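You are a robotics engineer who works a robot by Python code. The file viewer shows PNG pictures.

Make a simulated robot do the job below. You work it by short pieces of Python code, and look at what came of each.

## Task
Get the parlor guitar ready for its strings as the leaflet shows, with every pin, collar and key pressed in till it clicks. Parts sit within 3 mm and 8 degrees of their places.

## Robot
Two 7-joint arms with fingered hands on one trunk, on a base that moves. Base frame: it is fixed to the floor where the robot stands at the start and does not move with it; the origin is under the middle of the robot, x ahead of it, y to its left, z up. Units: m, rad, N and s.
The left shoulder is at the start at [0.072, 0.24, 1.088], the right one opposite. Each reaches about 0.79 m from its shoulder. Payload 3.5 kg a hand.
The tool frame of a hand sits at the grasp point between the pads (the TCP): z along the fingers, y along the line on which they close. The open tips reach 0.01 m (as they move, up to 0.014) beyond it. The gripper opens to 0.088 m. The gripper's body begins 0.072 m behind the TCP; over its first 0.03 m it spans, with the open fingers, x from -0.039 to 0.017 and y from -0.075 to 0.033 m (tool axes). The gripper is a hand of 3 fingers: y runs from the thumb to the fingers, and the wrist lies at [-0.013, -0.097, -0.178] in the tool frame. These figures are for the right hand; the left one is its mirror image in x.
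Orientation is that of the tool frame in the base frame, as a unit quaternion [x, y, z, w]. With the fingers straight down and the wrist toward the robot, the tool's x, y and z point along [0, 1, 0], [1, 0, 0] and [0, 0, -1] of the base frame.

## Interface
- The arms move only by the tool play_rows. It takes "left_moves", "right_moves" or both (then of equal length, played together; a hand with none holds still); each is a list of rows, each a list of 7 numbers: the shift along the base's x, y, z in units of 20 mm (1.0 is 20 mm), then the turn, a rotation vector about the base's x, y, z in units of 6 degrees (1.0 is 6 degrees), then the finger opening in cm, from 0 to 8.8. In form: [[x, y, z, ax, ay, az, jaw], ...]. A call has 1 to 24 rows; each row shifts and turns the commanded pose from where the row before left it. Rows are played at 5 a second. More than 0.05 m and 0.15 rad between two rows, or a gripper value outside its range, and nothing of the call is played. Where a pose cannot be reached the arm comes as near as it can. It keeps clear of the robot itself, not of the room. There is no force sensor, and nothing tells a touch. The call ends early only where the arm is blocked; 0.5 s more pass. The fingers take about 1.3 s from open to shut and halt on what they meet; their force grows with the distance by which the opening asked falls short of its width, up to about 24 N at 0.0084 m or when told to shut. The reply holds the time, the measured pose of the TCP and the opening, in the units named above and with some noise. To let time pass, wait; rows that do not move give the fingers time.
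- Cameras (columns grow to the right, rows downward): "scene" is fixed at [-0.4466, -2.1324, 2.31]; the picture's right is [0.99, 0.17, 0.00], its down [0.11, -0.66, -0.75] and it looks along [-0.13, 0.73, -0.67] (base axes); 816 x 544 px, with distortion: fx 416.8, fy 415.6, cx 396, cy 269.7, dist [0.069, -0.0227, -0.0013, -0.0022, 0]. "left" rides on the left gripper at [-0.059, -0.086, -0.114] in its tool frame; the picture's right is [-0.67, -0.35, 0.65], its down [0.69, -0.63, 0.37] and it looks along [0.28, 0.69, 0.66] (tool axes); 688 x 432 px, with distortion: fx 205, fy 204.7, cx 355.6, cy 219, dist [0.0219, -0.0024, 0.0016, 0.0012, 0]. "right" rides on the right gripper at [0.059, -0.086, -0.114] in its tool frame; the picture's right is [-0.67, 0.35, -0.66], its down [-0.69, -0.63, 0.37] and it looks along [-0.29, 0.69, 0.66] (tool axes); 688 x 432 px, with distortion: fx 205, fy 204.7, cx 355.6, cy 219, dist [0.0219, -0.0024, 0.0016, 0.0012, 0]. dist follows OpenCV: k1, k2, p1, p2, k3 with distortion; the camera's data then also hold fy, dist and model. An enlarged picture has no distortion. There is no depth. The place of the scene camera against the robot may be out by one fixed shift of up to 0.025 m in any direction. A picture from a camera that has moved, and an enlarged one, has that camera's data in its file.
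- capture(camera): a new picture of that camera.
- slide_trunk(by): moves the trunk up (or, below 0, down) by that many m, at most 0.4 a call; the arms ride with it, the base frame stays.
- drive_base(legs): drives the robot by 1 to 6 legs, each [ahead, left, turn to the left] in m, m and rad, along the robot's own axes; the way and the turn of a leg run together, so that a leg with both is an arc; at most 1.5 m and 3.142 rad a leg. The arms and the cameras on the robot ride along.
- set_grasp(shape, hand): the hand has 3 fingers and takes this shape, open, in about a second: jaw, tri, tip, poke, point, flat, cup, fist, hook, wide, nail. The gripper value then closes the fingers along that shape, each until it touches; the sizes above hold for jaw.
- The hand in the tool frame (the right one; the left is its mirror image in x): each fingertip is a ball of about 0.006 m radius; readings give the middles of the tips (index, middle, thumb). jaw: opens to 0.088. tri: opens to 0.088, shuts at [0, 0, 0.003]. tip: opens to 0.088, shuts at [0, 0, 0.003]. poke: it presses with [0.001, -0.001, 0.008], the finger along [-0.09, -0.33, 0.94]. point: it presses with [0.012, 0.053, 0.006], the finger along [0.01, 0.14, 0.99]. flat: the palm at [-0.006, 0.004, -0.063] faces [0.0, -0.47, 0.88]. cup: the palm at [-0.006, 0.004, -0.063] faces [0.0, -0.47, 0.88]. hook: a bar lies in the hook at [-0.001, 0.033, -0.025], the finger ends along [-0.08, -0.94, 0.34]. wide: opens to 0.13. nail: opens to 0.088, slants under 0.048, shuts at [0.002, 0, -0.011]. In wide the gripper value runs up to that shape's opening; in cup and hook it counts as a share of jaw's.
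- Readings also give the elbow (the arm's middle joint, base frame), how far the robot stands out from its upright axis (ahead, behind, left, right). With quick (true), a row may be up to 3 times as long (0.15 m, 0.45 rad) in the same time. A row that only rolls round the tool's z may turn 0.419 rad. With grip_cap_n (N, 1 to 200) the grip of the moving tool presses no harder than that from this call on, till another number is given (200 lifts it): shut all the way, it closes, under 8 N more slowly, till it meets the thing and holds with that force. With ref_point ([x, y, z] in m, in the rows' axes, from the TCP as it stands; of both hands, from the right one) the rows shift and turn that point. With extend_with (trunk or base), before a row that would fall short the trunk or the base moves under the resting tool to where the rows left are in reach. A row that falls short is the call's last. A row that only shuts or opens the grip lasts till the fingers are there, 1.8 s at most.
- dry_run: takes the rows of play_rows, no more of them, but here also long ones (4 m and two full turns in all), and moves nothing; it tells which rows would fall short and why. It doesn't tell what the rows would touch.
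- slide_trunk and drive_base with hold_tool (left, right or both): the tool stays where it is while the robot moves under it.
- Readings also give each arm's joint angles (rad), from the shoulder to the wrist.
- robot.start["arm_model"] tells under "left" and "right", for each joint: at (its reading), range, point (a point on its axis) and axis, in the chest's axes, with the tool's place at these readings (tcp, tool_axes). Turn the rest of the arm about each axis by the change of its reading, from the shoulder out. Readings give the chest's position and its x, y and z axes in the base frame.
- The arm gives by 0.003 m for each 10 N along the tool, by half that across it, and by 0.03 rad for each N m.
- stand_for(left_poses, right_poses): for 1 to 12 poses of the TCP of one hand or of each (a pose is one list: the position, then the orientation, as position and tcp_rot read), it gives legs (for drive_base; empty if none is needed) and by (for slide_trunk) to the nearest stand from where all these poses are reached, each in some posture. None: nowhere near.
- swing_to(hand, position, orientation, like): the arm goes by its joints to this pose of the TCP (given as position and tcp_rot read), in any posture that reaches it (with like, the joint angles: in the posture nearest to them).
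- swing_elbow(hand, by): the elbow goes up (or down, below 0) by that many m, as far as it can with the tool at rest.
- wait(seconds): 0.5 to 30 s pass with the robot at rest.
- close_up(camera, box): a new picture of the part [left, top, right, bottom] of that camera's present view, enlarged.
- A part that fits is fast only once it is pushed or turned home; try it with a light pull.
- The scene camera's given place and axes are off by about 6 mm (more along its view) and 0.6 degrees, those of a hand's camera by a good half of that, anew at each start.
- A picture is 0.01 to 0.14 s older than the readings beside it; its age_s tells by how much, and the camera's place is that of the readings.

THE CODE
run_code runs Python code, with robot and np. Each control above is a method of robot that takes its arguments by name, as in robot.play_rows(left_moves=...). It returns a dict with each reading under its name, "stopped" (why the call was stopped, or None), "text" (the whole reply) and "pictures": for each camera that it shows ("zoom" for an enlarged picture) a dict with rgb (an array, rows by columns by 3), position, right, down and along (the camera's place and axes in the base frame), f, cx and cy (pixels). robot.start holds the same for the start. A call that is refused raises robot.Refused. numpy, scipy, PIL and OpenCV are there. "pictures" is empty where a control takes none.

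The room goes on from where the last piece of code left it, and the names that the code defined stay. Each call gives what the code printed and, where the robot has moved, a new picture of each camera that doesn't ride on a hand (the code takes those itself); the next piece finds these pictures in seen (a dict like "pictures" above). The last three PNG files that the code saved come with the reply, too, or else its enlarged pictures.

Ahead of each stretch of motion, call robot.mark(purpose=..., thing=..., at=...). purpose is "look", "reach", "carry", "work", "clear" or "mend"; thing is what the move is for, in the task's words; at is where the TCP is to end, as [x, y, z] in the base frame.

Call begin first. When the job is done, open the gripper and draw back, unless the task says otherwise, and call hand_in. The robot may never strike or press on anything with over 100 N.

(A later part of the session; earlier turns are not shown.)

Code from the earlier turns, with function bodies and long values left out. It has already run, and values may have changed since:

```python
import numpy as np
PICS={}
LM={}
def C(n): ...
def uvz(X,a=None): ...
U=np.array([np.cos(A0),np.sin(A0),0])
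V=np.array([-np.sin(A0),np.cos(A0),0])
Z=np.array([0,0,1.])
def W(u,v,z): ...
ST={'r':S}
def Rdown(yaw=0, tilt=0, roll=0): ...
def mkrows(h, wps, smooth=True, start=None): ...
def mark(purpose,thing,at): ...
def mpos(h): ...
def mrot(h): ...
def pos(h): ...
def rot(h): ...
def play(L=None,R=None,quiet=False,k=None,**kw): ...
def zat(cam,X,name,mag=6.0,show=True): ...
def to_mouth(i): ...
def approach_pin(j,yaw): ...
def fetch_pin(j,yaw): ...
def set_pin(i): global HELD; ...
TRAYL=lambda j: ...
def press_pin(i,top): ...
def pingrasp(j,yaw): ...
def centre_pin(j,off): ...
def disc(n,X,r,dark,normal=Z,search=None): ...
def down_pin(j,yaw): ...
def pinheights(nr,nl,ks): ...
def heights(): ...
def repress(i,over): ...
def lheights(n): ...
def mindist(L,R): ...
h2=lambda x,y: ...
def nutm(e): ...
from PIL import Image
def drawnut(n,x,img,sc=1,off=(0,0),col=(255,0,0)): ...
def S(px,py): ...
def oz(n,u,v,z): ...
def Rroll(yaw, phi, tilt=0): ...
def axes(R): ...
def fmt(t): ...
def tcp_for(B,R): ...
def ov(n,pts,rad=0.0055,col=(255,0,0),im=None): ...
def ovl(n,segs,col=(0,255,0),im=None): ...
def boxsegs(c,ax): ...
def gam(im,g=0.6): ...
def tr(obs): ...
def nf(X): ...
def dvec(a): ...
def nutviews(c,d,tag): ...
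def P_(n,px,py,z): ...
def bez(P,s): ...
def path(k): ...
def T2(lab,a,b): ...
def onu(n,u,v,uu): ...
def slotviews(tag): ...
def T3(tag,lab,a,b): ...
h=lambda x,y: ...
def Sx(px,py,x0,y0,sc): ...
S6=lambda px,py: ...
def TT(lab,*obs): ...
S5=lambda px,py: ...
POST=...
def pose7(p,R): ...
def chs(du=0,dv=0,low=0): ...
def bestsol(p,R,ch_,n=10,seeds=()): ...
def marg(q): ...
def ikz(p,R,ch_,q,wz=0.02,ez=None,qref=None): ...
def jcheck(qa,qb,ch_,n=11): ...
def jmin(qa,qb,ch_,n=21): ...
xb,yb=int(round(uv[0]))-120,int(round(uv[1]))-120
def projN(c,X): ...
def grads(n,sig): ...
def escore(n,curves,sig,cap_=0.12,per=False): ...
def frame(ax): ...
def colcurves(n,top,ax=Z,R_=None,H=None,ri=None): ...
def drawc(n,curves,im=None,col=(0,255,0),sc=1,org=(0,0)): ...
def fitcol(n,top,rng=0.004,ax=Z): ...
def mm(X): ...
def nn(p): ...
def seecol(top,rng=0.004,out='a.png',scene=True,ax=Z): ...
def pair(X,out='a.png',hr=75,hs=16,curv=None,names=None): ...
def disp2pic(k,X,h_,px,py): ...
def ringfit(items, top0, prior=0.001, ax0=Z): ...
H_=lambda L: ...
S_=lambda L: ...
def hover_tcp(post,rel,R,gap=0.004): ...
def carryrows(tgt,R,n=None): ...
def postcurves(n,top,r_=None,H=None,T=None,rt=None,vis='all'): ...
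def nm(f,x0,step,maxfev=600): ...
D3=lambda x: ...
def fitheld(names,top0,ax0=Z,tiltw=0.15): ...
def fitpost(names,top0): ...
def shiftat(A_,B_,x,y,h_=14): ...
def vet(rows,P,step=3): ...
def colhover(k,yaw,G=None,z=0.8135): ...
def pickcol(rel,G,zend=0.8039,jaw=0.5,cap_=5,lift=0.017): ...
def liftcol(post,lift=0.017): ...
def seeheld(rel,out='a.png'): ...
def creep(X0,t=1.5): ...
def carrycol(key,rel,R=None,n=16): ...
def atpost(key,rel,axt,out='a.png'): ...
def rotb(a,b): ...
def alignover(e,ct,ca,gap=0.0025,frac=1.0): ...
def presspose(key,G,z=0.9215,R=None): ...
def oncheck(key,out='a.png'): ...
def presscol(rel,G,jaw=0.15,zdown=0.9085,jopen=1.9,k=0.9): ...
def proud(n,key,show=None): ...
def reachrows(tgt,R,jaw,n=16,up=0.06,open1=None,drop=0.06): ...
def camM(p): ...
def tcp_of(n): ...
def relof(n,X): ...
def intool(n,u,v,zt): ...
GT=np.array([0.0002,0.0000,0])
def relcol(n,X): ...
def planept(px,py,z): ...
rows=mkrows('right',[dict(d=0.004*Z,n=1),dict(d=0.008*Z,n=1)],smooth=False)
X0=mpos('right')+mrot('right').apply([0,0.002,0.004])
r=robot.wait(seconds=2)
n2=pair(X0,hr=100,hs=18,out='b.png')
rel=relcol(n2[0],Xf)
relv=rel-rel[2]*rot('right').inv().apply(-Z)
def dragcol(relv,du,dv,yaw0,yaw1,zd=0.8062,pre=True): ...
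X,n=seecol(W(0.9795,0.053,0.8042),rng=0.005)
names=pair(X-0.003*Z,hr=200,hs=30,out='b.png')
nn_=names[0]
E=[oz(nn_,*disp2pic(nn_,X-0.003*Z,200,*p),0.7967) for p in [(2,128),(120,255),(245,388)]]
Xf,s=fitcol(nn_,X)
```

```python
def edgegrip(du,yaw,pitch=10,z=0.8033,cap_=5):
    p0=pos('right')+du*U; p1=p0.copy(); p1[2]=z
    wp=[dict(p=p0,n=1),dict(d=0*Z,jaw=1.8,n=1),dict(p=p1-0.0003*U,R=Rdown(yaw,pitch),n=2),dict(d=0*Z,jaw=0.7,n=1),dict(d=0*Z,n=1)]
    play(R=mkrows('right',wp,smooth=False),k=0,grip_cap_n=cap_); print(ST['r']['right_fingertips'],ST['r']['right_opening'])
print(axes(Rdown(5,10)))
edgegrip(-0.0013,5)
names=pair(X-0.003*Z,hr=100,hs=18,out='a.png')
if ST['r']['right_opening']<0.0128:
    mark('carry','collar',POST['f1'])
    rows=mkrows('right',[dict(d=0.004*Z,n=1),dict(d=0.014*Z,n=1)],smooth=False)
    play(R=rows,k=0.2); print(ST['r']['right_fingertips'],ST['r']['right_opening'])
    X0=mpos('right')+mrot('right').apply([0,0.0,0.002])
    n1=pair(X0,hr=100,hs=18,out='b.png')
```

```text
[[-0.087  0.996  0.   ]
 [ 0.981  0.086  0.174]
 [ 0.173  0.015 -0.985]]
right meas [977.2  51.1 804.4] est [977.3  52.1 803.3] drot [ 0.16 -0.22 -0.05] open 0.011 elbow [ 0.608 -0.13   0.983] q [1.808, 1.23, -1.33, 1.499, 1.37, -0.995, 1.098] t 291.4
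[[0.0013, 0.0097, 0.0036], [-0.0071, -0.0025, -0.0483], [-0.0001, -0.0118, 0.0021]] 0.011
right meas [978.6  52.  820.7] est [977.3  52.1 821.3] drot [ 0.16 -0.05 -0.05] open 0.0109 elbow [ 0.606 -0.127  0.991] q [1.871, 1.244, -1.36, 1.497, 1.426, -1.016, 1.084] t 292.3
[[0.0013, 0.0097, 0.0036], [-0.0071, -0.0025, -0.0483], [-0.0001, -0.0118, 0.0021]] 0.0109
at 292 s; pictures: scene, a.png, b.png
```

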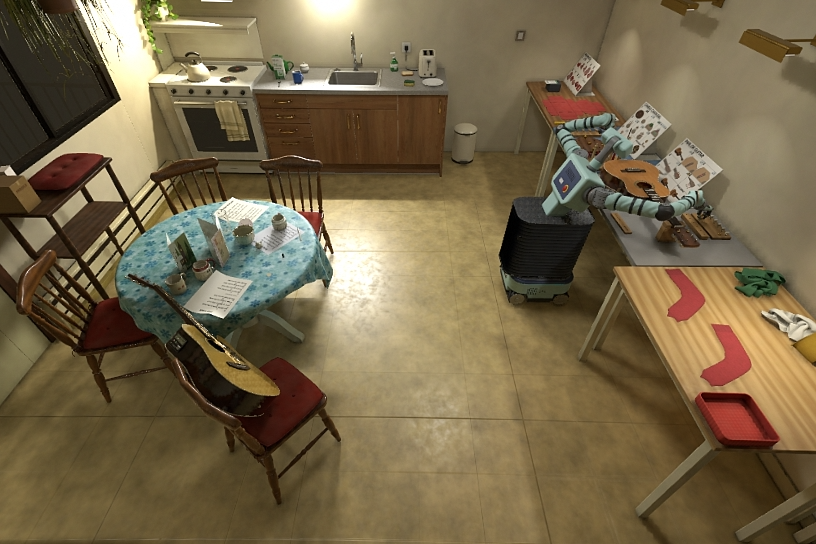

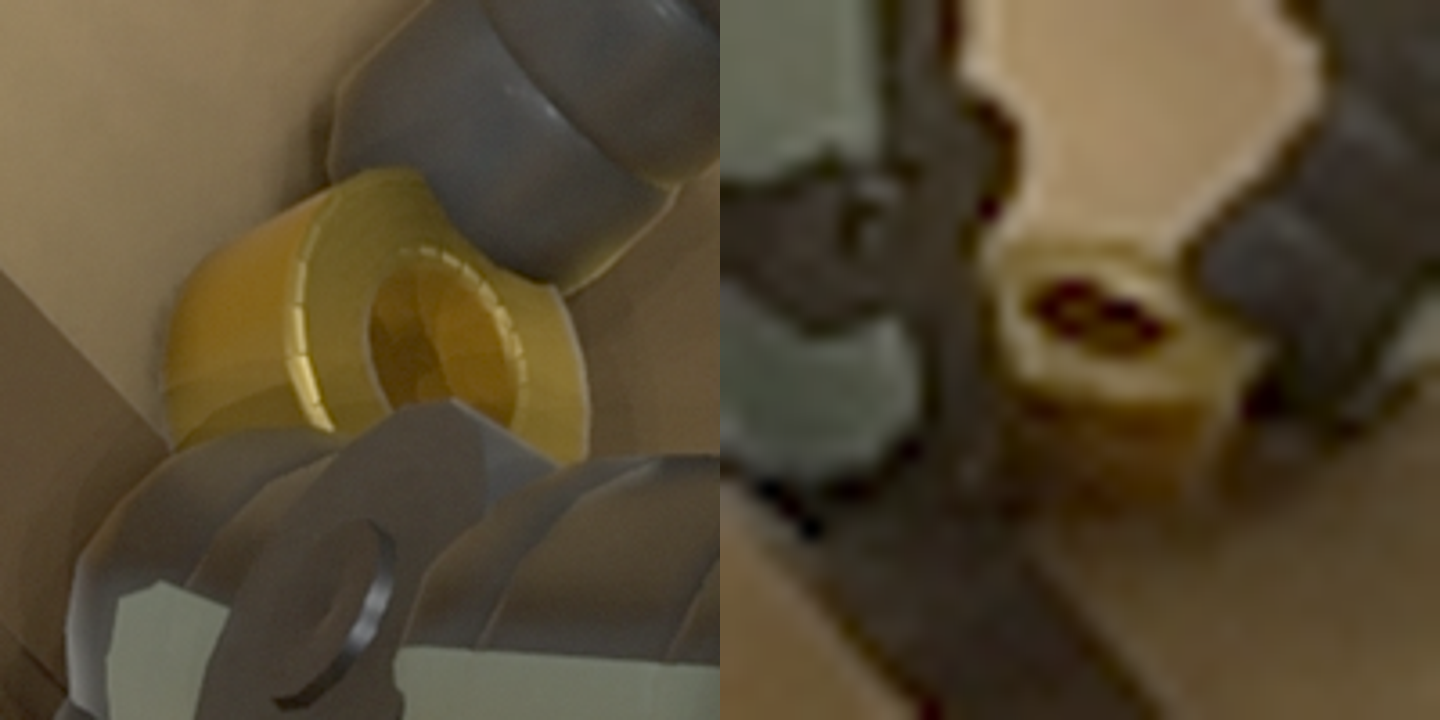

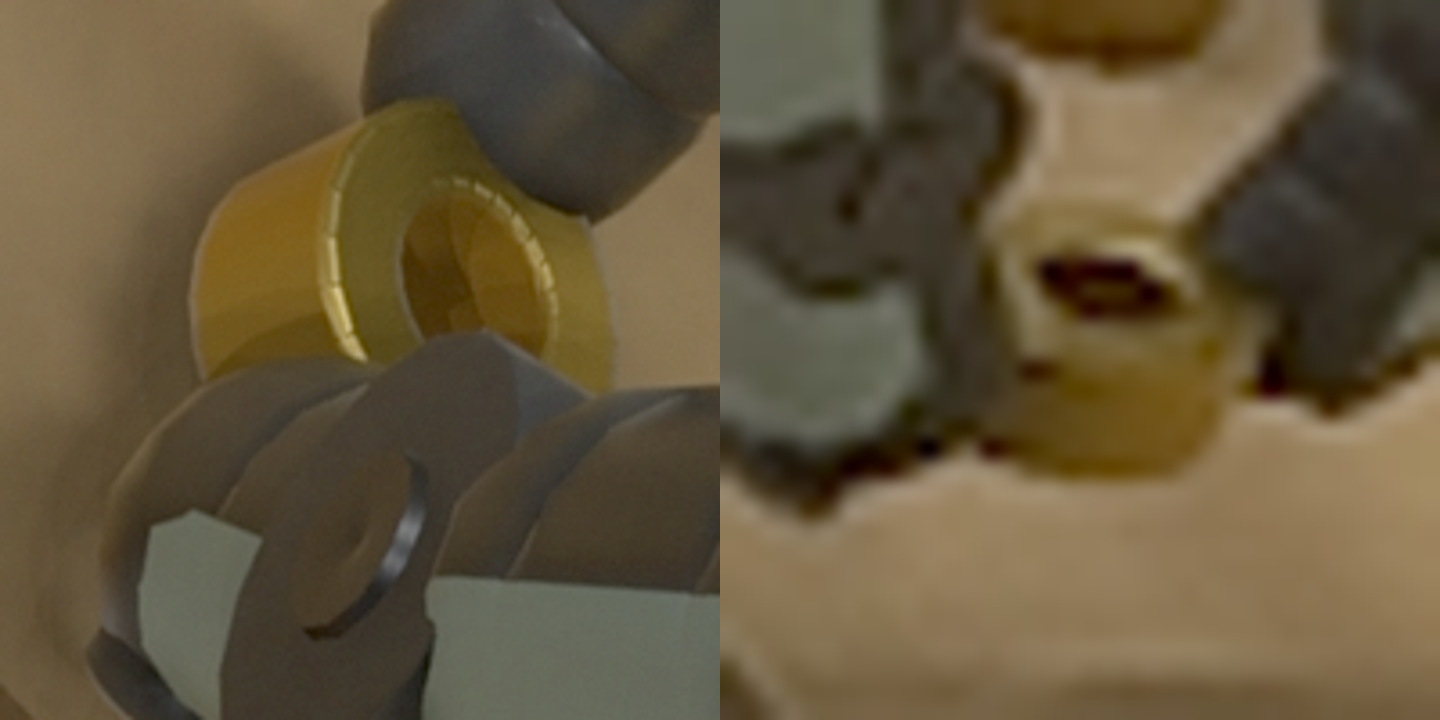

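```python
def seeheld(rel,out='a.png',axt=None):
    X0=mpos('right')+mrot('right').apply(rel)
    names=pair(X0-0.003*Z,hr=100,hs=18,out=out)
    p,Rt=tcp_of(names[0])
    ct,ca,s=fitheld(names,p+Rt.apply(rel),Z if axt is None else Rt.apply(axt))
    rel2=Rt.inv().apply(ct-p)
    print('held',mm(ct),np.round(uvz(ca),3),'tilt',round(np.degrees(np.arccos(ca[2])),1),'score',round(s,2),'tool',np.round(rel2*1000,1))
    pair(X0-0.003*Z,hr=100,hs=18,curv=lambda k:colcurves(k,ct,ca),names=names,out=out)
    return rel2,Rt.inv().apply(ca)
def atpost(key,rel,axt,out='a.png'):
    Xc=mpos('right')+mrot('right').apply(rel)-0.010*Z
    names=pair(Xc,hr=150,hs=26,out=out)
    p,Rt=tcp_of(names[0])
    ct,ca,s=fitheld(names,p+Rt.apply(rel),Rt.apply(axt)); print('collar',mm(ct),np.round(uvz(ca),3),round(s,2),'tool',np.round(relof(names[0],ct)*1000,1))
    pt,s=fitpost(names,POST[key]); print('post',mm(pt),round(s,2))
    e=pt-(ct-0.0075*ca); print('post top - collar bottom centre',mm(e))
    pair(Xc,hr=150,hs=26,curv=lambda k:colcurves(k,ct,ca)+postcurves(k,pt),names=names,out=out)
    return e,ct,ca
HT2,HAX=seeheld(np.array([0,0.0,0.0]),out='b.png')
if carrycol('f1',HT2,Rdown(0,10),n=17):
    e,ct,ca=atpost('f1',HT2,HAX)
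```

```text
held [983.6  50.6 821.2] [0.029 0.046 0.999] tilt 3.1 score 0.75 tool [-1.8  3.8  2.3]
  err   0.0 clr   50 fore/neck      margin 1.00 minq6 1.06 q [ 1.9   1.27 -1.35  1.51  1.47 -1.06  1.08] elbow [ 0.6  -0.13  1.  ]
  err   0.0 clr   55 fore/head      margin 0.64 minq6 1.06 q [ 1.96  1.93 -1.27  1.8   1.93 -1.16  0.71] elbow [ 0.43 -0.22  1.04]
  err   0.0 clr   45 thumb/head     margin 0.31 minq6 1.04 q [ 1.95  2.25 -1.4   1.81  2.15 -1.04  0.31] elbow [ 0.33 -0.22  1.04]
  err   0.0 clr   42 thumb/head     margin 0.31 minq6 1.03 q [ 1.95  2.26 -1.41  1.81  2.15 -1.03  0.3 ] elbow [ 0.33 -0.22  1.04]
max step 44.09223506150275 0.3813106262350537
every row is in reach
right meas [ 742.3 -224.4  927.6] est [ 742.5 -224.9  929.8] drot [0.18 0.06 0.21] open 0.011 elbow [ 0.332 -0.214  1.044] q [1.93, 2.264, -1.391, 1.813, 2.164, -1.031, 0.295] t 296.5
0.011 (np.float64(0.041970406543984), 'thumb/head')
collar [ 746.6 -225.5  928.8] [0.125 0.086 0.989] 0.75 tool [-1.5  3.9  1.9]
post [ 747.1 -226.7  918. ] 1.26
post top - collar bottom centre [ 1.4 -0.6 -3.4]
at 297 s; pictures: scene, b.png, a.png
```

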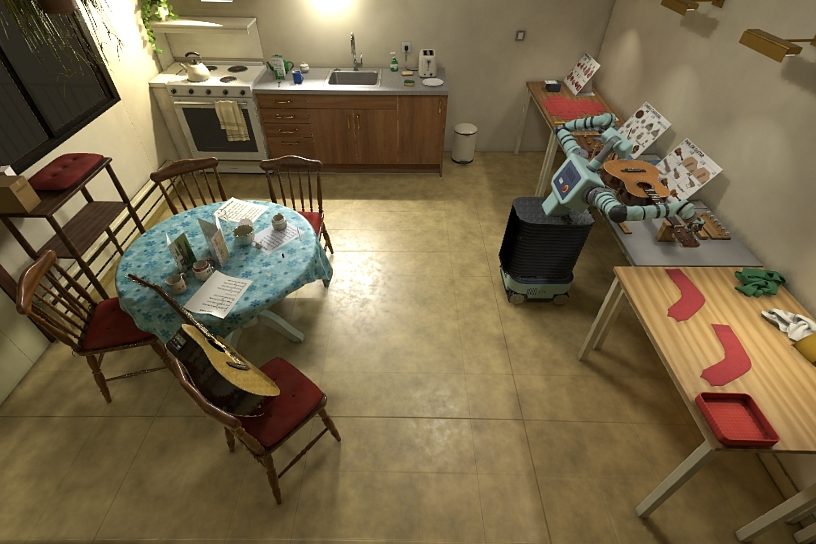

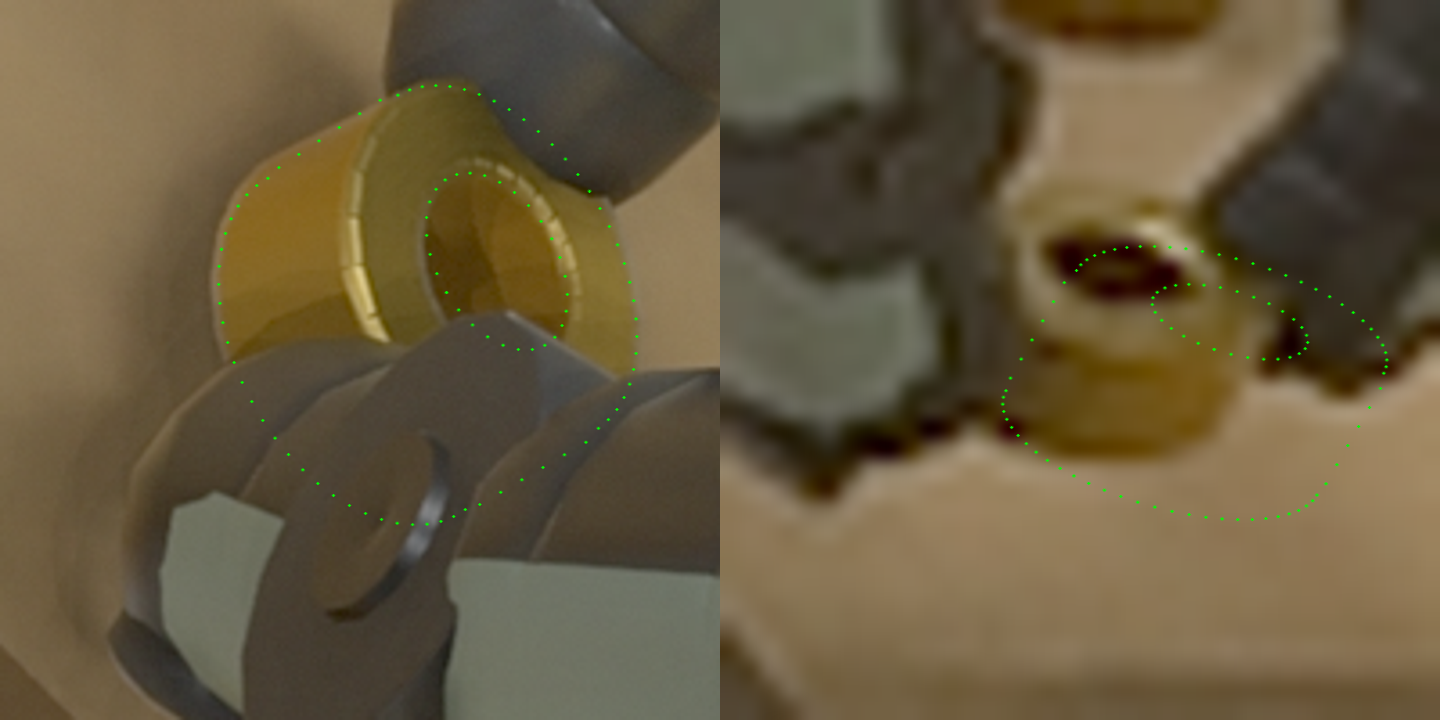

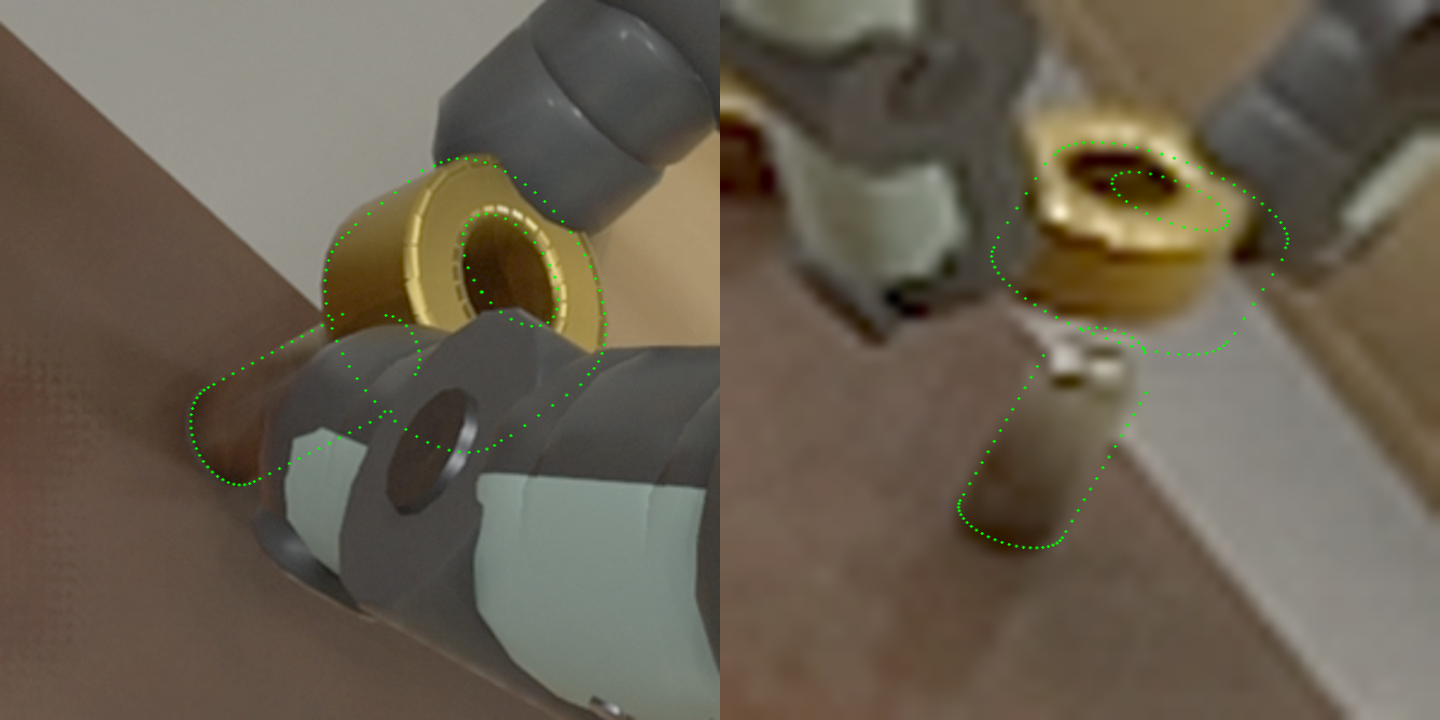

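```python
res=atpost('f1',np.array([0,0.0008,-0.001]),mrot('right').inv().apply(Z))
print(res)
```

```text
collar [ 744.2 -224.6  930.5] [0.003 0.035 0.999] 0.83 tool [-0.6  1.8 -0.2]
post [ 747.1 -226.7  918. ] 1.28
post top - collar bottom centre [ 3.  -1.8 -5. ]
(array([ 0.0032, -0.0014, -0.005 ]), array([ 0.7701, -0.1055,  0.9305]), array([-0.003 ,  0.0352,  0.9994]))
at 297 s; pictures: a.png
```

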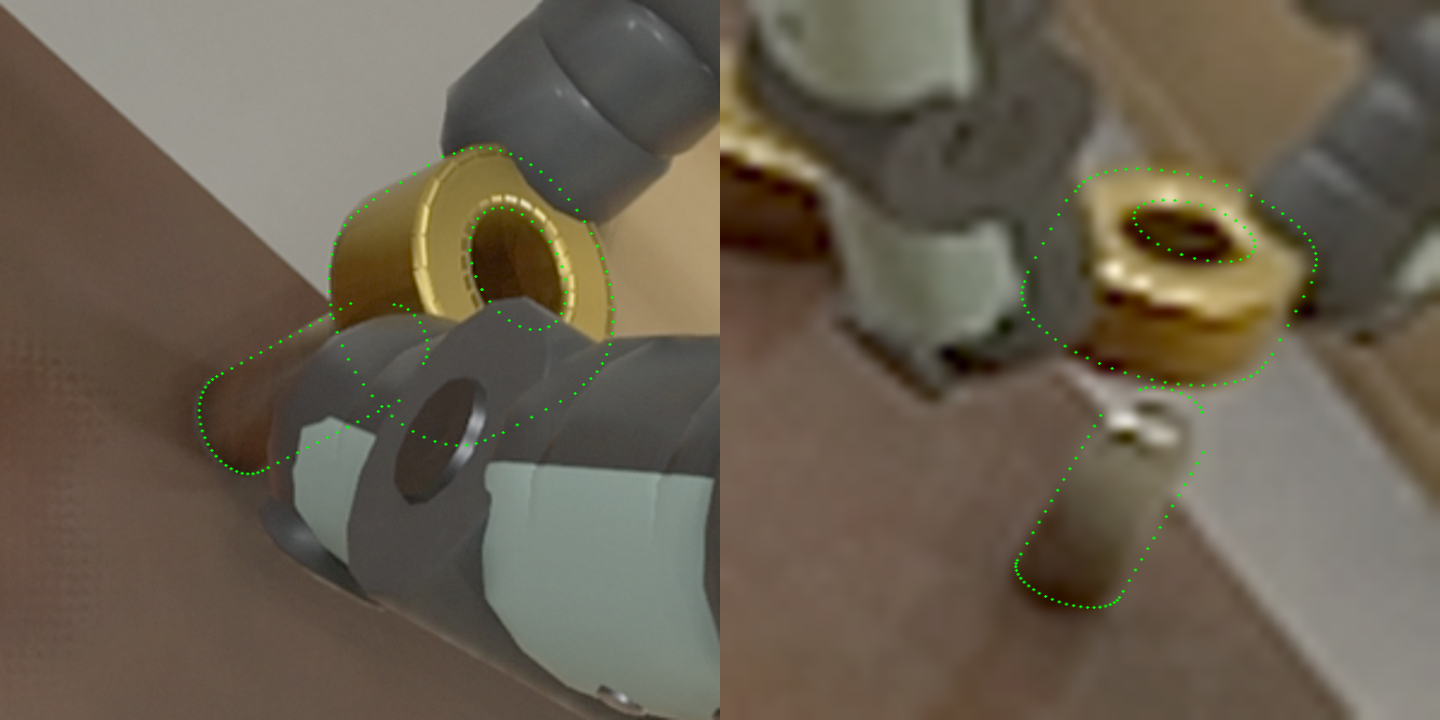

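```python
e,ct,ca=res
mark('carry','collar',pos('right')+e-0.009*Z)
d=e*0.95; d[2]=-0.002
play(R=mkrows('right',[dict(d=d,n=2)],smooth=False),k=0.2)
res=atpost('f1',np.array([-0.0006,0.0012,-0.0005]),mrot('right').inv().apply(Z))
```

```text
right meas [ 745.2 -226.   927.1] est [ 745.2 -226.3  926.3] drot [0.05 0.02 0.06] open 0.011 elbow [ 0.331 -0.216  1.043] q [1.929, 2.255, -1.396, 1.803, 2.162, -1.025, 0.286] t 297.4
collar [ 746.5 -226.4  929.4] [-0.023  0.005  1.   ] 0.85 tool [-0.2  1.  -1.1]
post [ 746.7 -227.3  918. ] 1.34
post top - collar bottom centre [ 0.1 -0.8 -3.9]
at 297 s; pictures: scene, a.png
```

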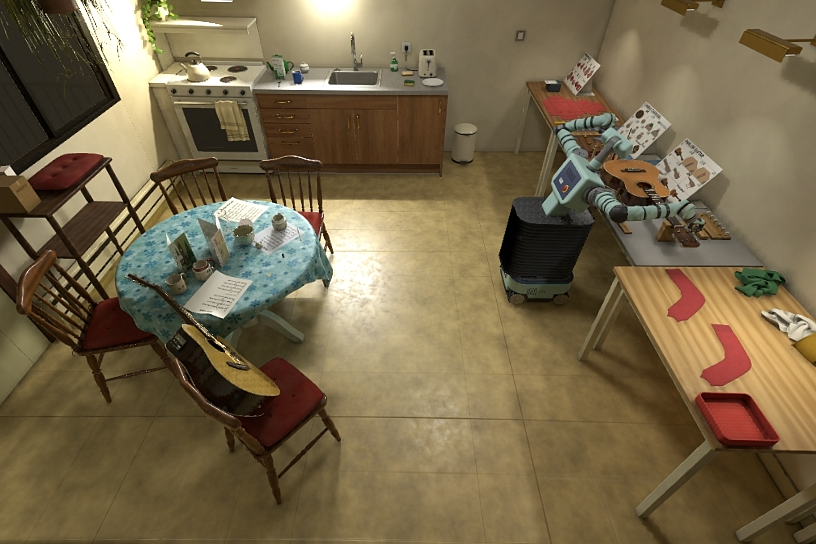

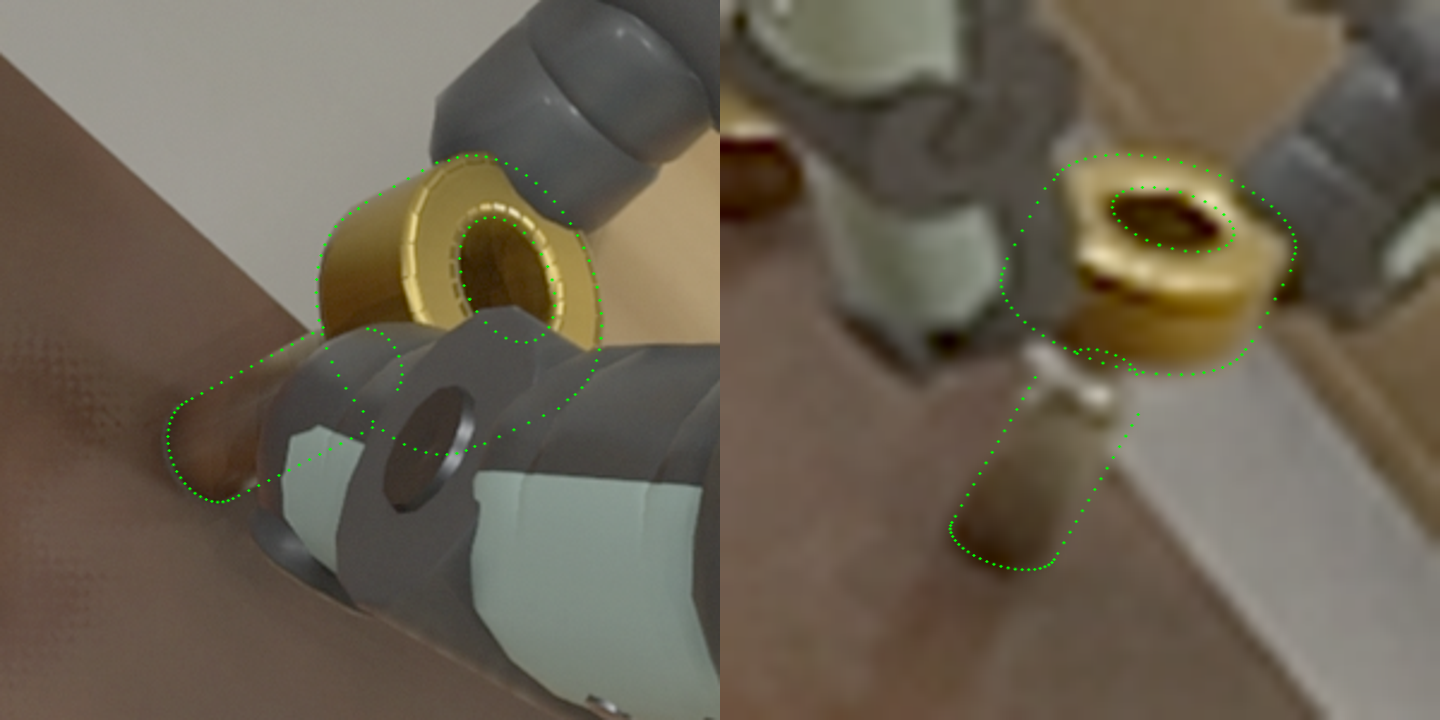

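```python
e,ct,ca=res
play(R=mkrows('right',[dict(d=-0.0005*V+0.0001*U-0.003*Z,n=1),dict(d=-0.006*Z,n=2)],smooth=False),k=0.0)
res=atpost('f1',np.array([-0.0004,0.0012,-0.0008]),mrot('right').inv().apply(Z))
```

```text
right meas [ 745.5 -226.7  918.9] est [ 745.3 -226.7  917.4] drot [0.04 0.01 0.05] open 0.011 elbow [ 0.333 -0.214  1.045] q [1.922, 2.258, -1.415, 1.815, 2.15, -0.991, 0.276] t 298.3
collar [ 746.4 -226.6  920.9] [-0.009  0.026  1.   ] 0.8 tool [-0.   0.9 -1.3]
post [ 744.9 -228.9  916.7] 1.08
post top - collar bottom centre [-1.5 -2.2  3.3]
at 298 s; pictures: scene, a.png
```

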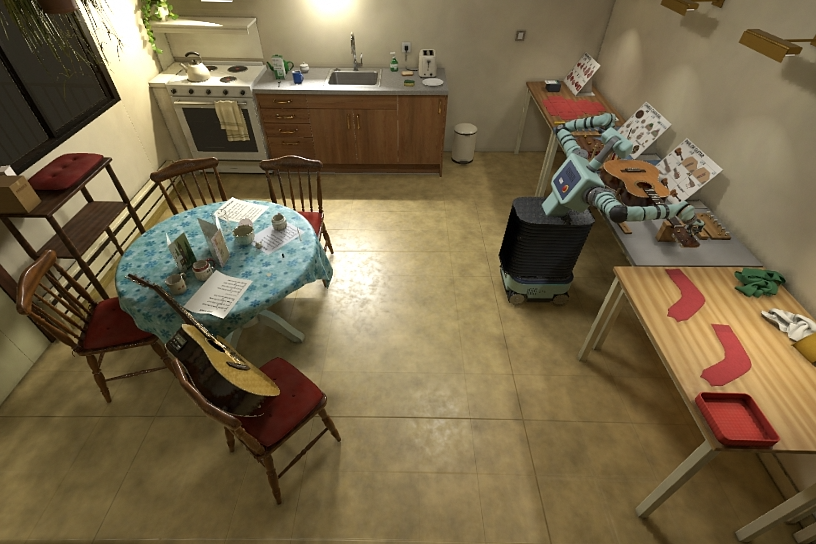

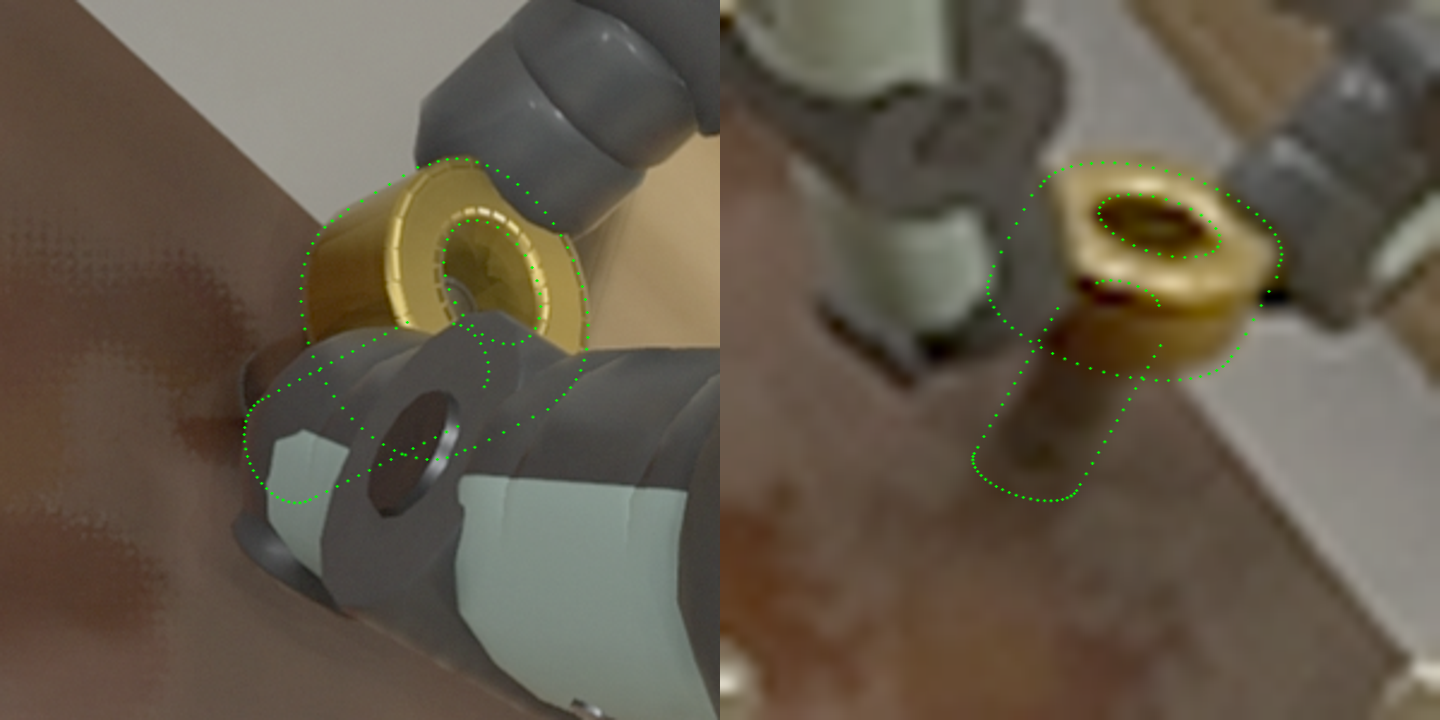

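```python
play(R=mkrows('right',[dict(d=-0.0055*Z,n=2),dict(d=0*Z,jaw=1.9,n=1)],smooth=False),k=0.1)
t,R=presspose('f1',GT)
mark('reach','collar',t)
play(R=mkrows('right',[dict(p=t,R=R,n=3)],smooth=False),k=0.2)
rel=oncheck('f1'); print(ST['r']['right_fingertips'])
```

```text
right meas [ 746.  -225.8  912.2] est [ 745.3 -226.7  911.9] drot [0.04 0.01 0.05] open 0.0164 elbow [ 0.33  -0.216  1.045] q [1.916, 2.26, -1.429, 1.82, 2.142, -0.969, 0.269] t 299.9
right meas [ 745.8 -227.3  924.1] est [ 746.6 -226.9  921.5] drot [-0.35 -0.3  -0.08] open 0.0184 elbow [ 0.362 -0.217  1.046] q [1.874, 2.154, -1.304, 1.703, 2.227, -1.276, 0.391] t 301.1
collar [ 746.4 -226.1  911.2] [-0.045  0.023  0.999] 0.82 post proud by 6.4 in tool [ 1.3  0.5 12.9]
[[-0.0001, 0.0152, 0.0036], [-0.0069, -0.0034, -0.0396], [-0.0001, -0.0163, 0.0023]]
at 301 s; pictures: scene, a.png
```

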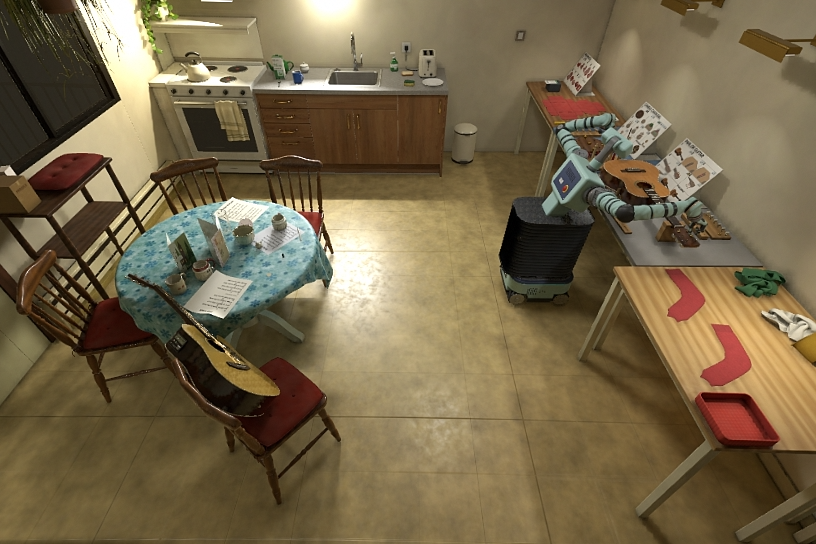

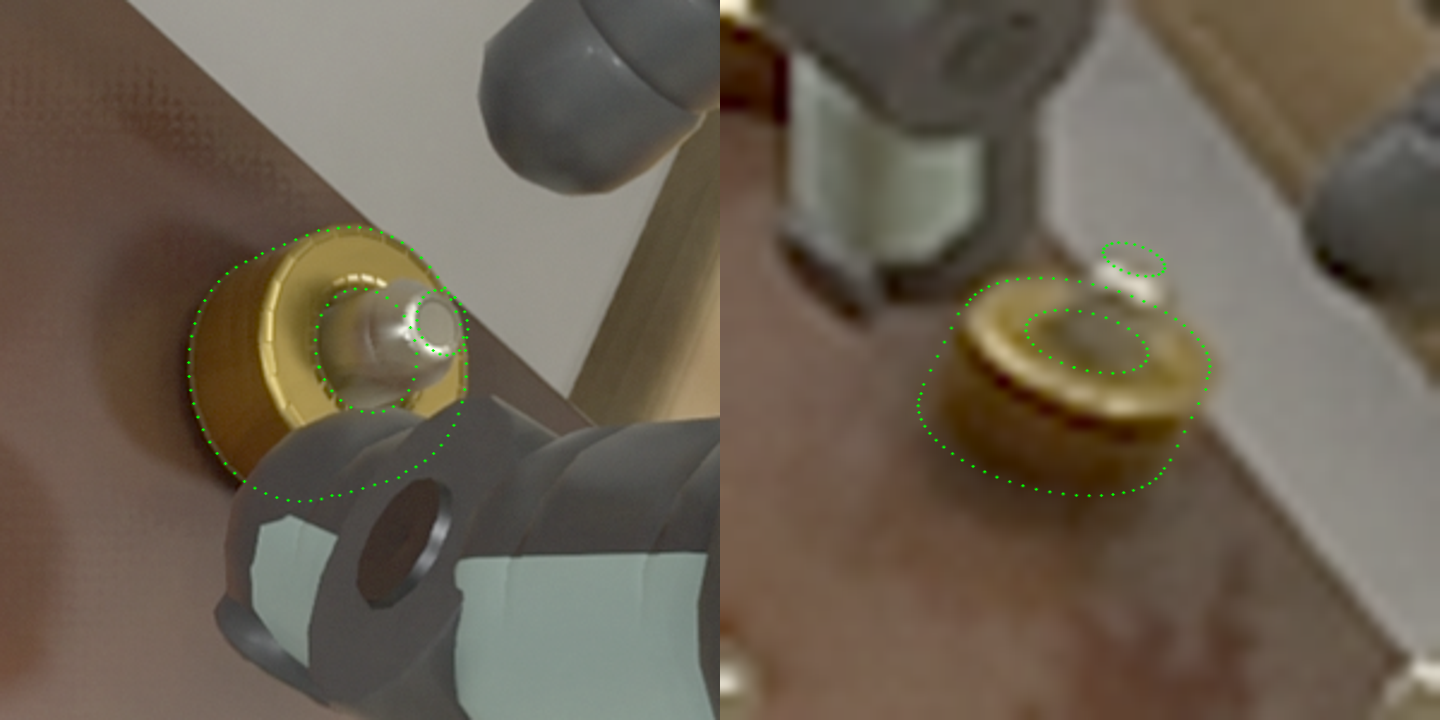

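```python
def relpost(key,N=3):
    out=[]
    for i in range(N):
        Xc=POST[key]-0.007*Z
        names=pair(Xc,hr=150,hs=26,out='/tmp/x.png')
        ct,ca,s=fitheld(names,POST[key]-0.0062*Z,tiltw=3)
        out.append(relof(names[0],ct))
    return np.array(out),names[0]
rr,n=relpost('f1'); print(np.round(rr*1000,1)); im=proud(n,'f1')
rel=rr.mean(0)
presscol(rel,GT,jaw=0.2,k=0.7)
rel=oncheck('f1'); 
n=[k for k in PICS if k.startswith('r')][-1]; Image.fromarray(np.hstack([im,proud(n,'f1')])).save('b.png')
```

```text
[[-0.6  0.7 12.7]
 [-0.6  0.7 12.7]
 [-0.6  0.7 12.7]]
r391 f1 proud [5.5 0.5] 0.45 0.33
right meas [ 747.3 -227.2  914.9] est [ 747.  -227.5  908.5] drot [-0.2  -0.33 -0.22] open 0.0038 elbow [ 0.362 -0.217  1.046] q [1.861, 2.154, -1.325, 1.712, 2.211, -1.227, 0.372] t 302.7
pressed: give 6.4 0.0038 [[0.0016, 0.0071, 0.0036], [-0.0074, -0.0025, -0.0398], [-0.0009, -0.0096, 0.0031]]
right meas [ 747.6 -227.4  926.5] est [ 747.  -227.5  924.5] drot [-0.28 -0.24 -0.22] open 0.0178 elbow [ 0.363 -0.221  1.047] q [1.864, 2.15, -1.286, 1.693, 2.236, -1.286, 0.389] t 303.5
collar [ 747.1 -226.9  910.7] [-0.032  0.029  0.999] 0.78 post proud by 6.8 in tool [ 0.6 -0.6 15.8]
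r393 f1 proud [7.11 0.03] 0.45 0.37
at 303 s; pictures: scene, x.png, a.png, b.png
```

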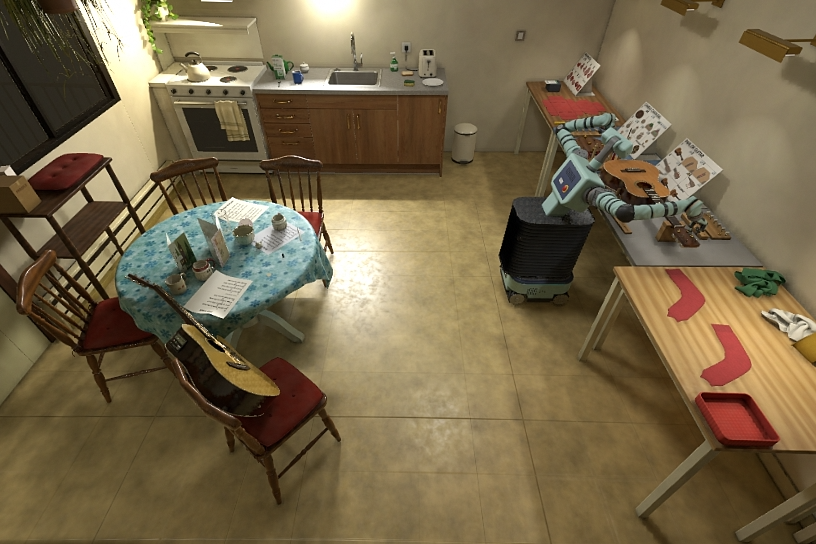

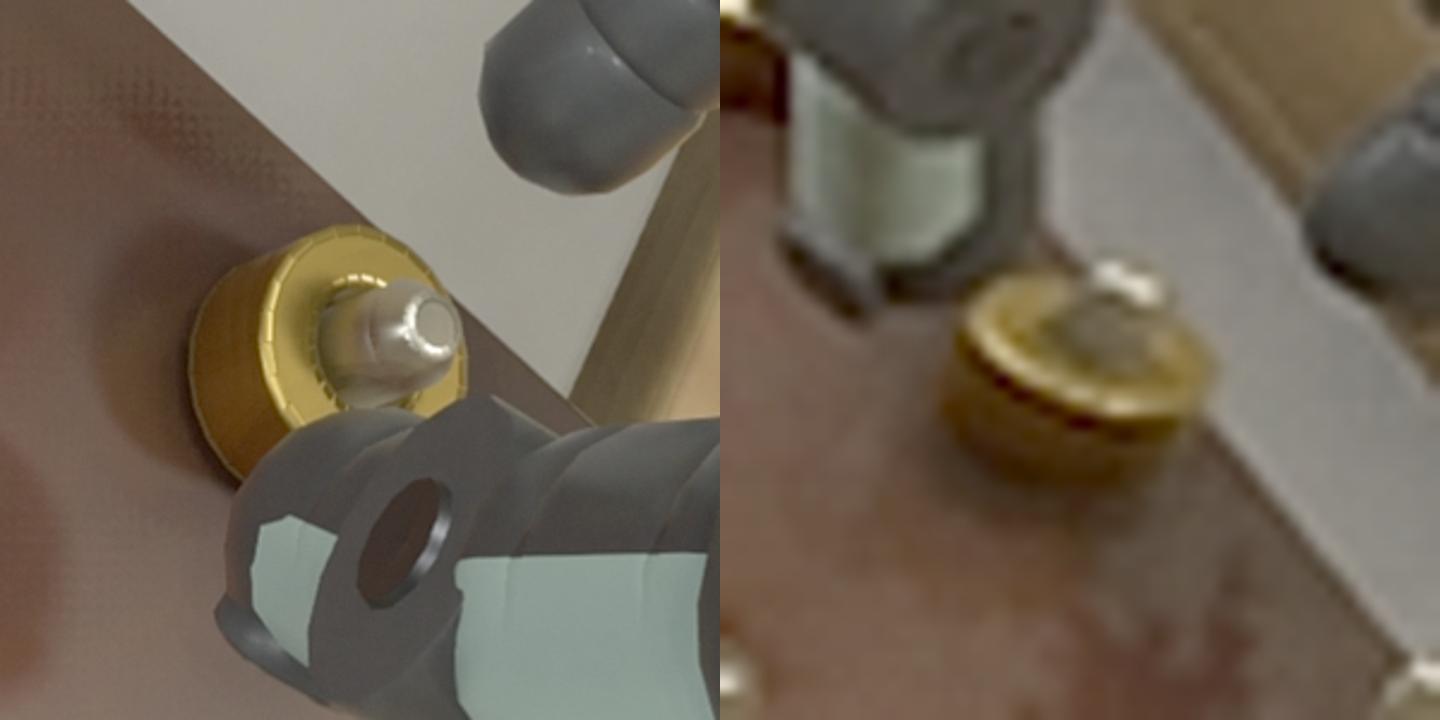

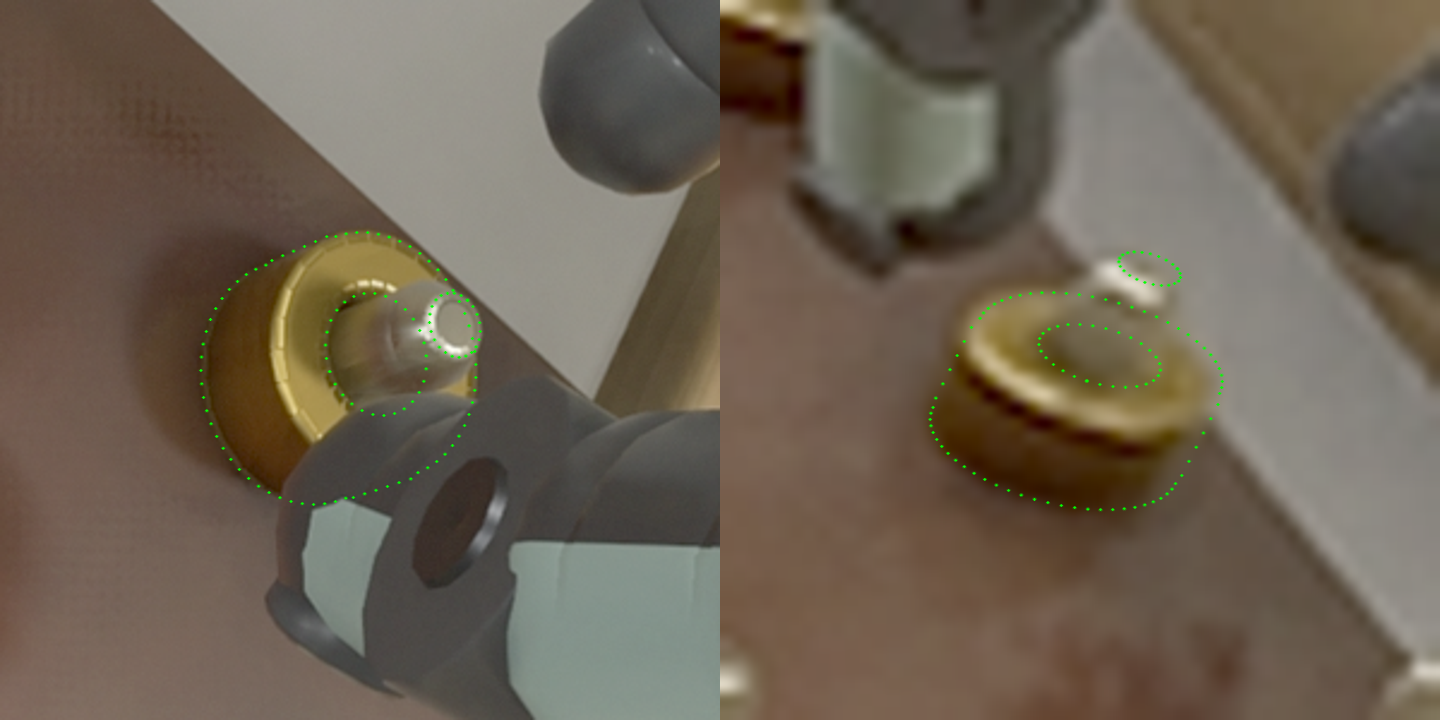

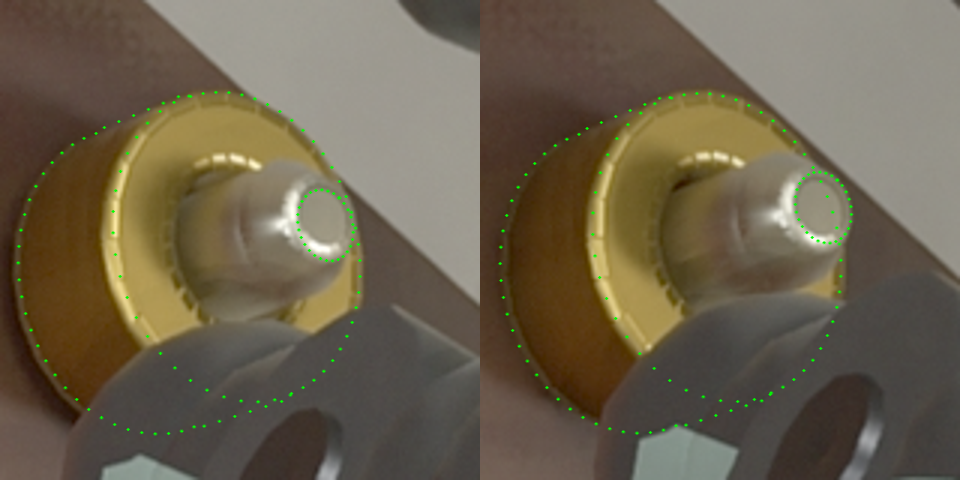

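```python
m=nn('s'); zat('scene',W(1.03,0.02,0.80),m,show=False)
im=gam(PICS[m]['rgb'],0.7)
from PIL import ImageDraw
I=Image.fromarray(im); d=ImageDraw.Draw(I)
for k in (0,1,5):
    uv=projN(C(m),LM['col%d'%k]); d.ellipse([uv[0]-12,uv[1]-12,uv[0]+12,uv[1]+12],outline=(0,255,0))
uv=projN(C(m),W(1.03,0.02,0.80)); a,b=int(uv[0]),int(uv[1])
I.crop((a-160,b-130,a+160,b+130)).resize((1280,1040),Image.LANCZOS).save('a.png')
t,R=colhover(5,20,GT,0.8135)
rows,P=reachrows(t,R,2.1,n=16)
print(vet(rows,P,5))
```

```text
err   0.0 clr   51 thumb/head     margin 0.45 minq6 1.32 q [ 1.88  2.08 -1.24  1.63  2.25 -1.36  0.41] elbow [ 0.39 -0.22  1.05]
  err   0.0 clr   56 thumb/head     margin 0.54 minq6 1.37 q [ 1.91  1.69 -1.21  1.36  2.19 -1.4   0.38] elbow [ 0.5  -0.2   1.03]
  err   0.0 clr   44 fore/head      margin 0.69 minq6 1.29 q [ 1.87  1.24 -1.21  0.89  2.13 -1.29  0.12] elbow [ 0.61 -0.13  1.  ]
  err   0.1 clr   22 upper/neck     margin 0.45 minq6 1.26 q [ 1.85  0.97 -1.18  0.49  2.15 -1.26 -0.13] elbow [ 0.65 -0.07  0.97]
max step 31.52712156992793 2.0148798075514516
every row is in reach
True
at 303 s; pictures: scene, a.png
```

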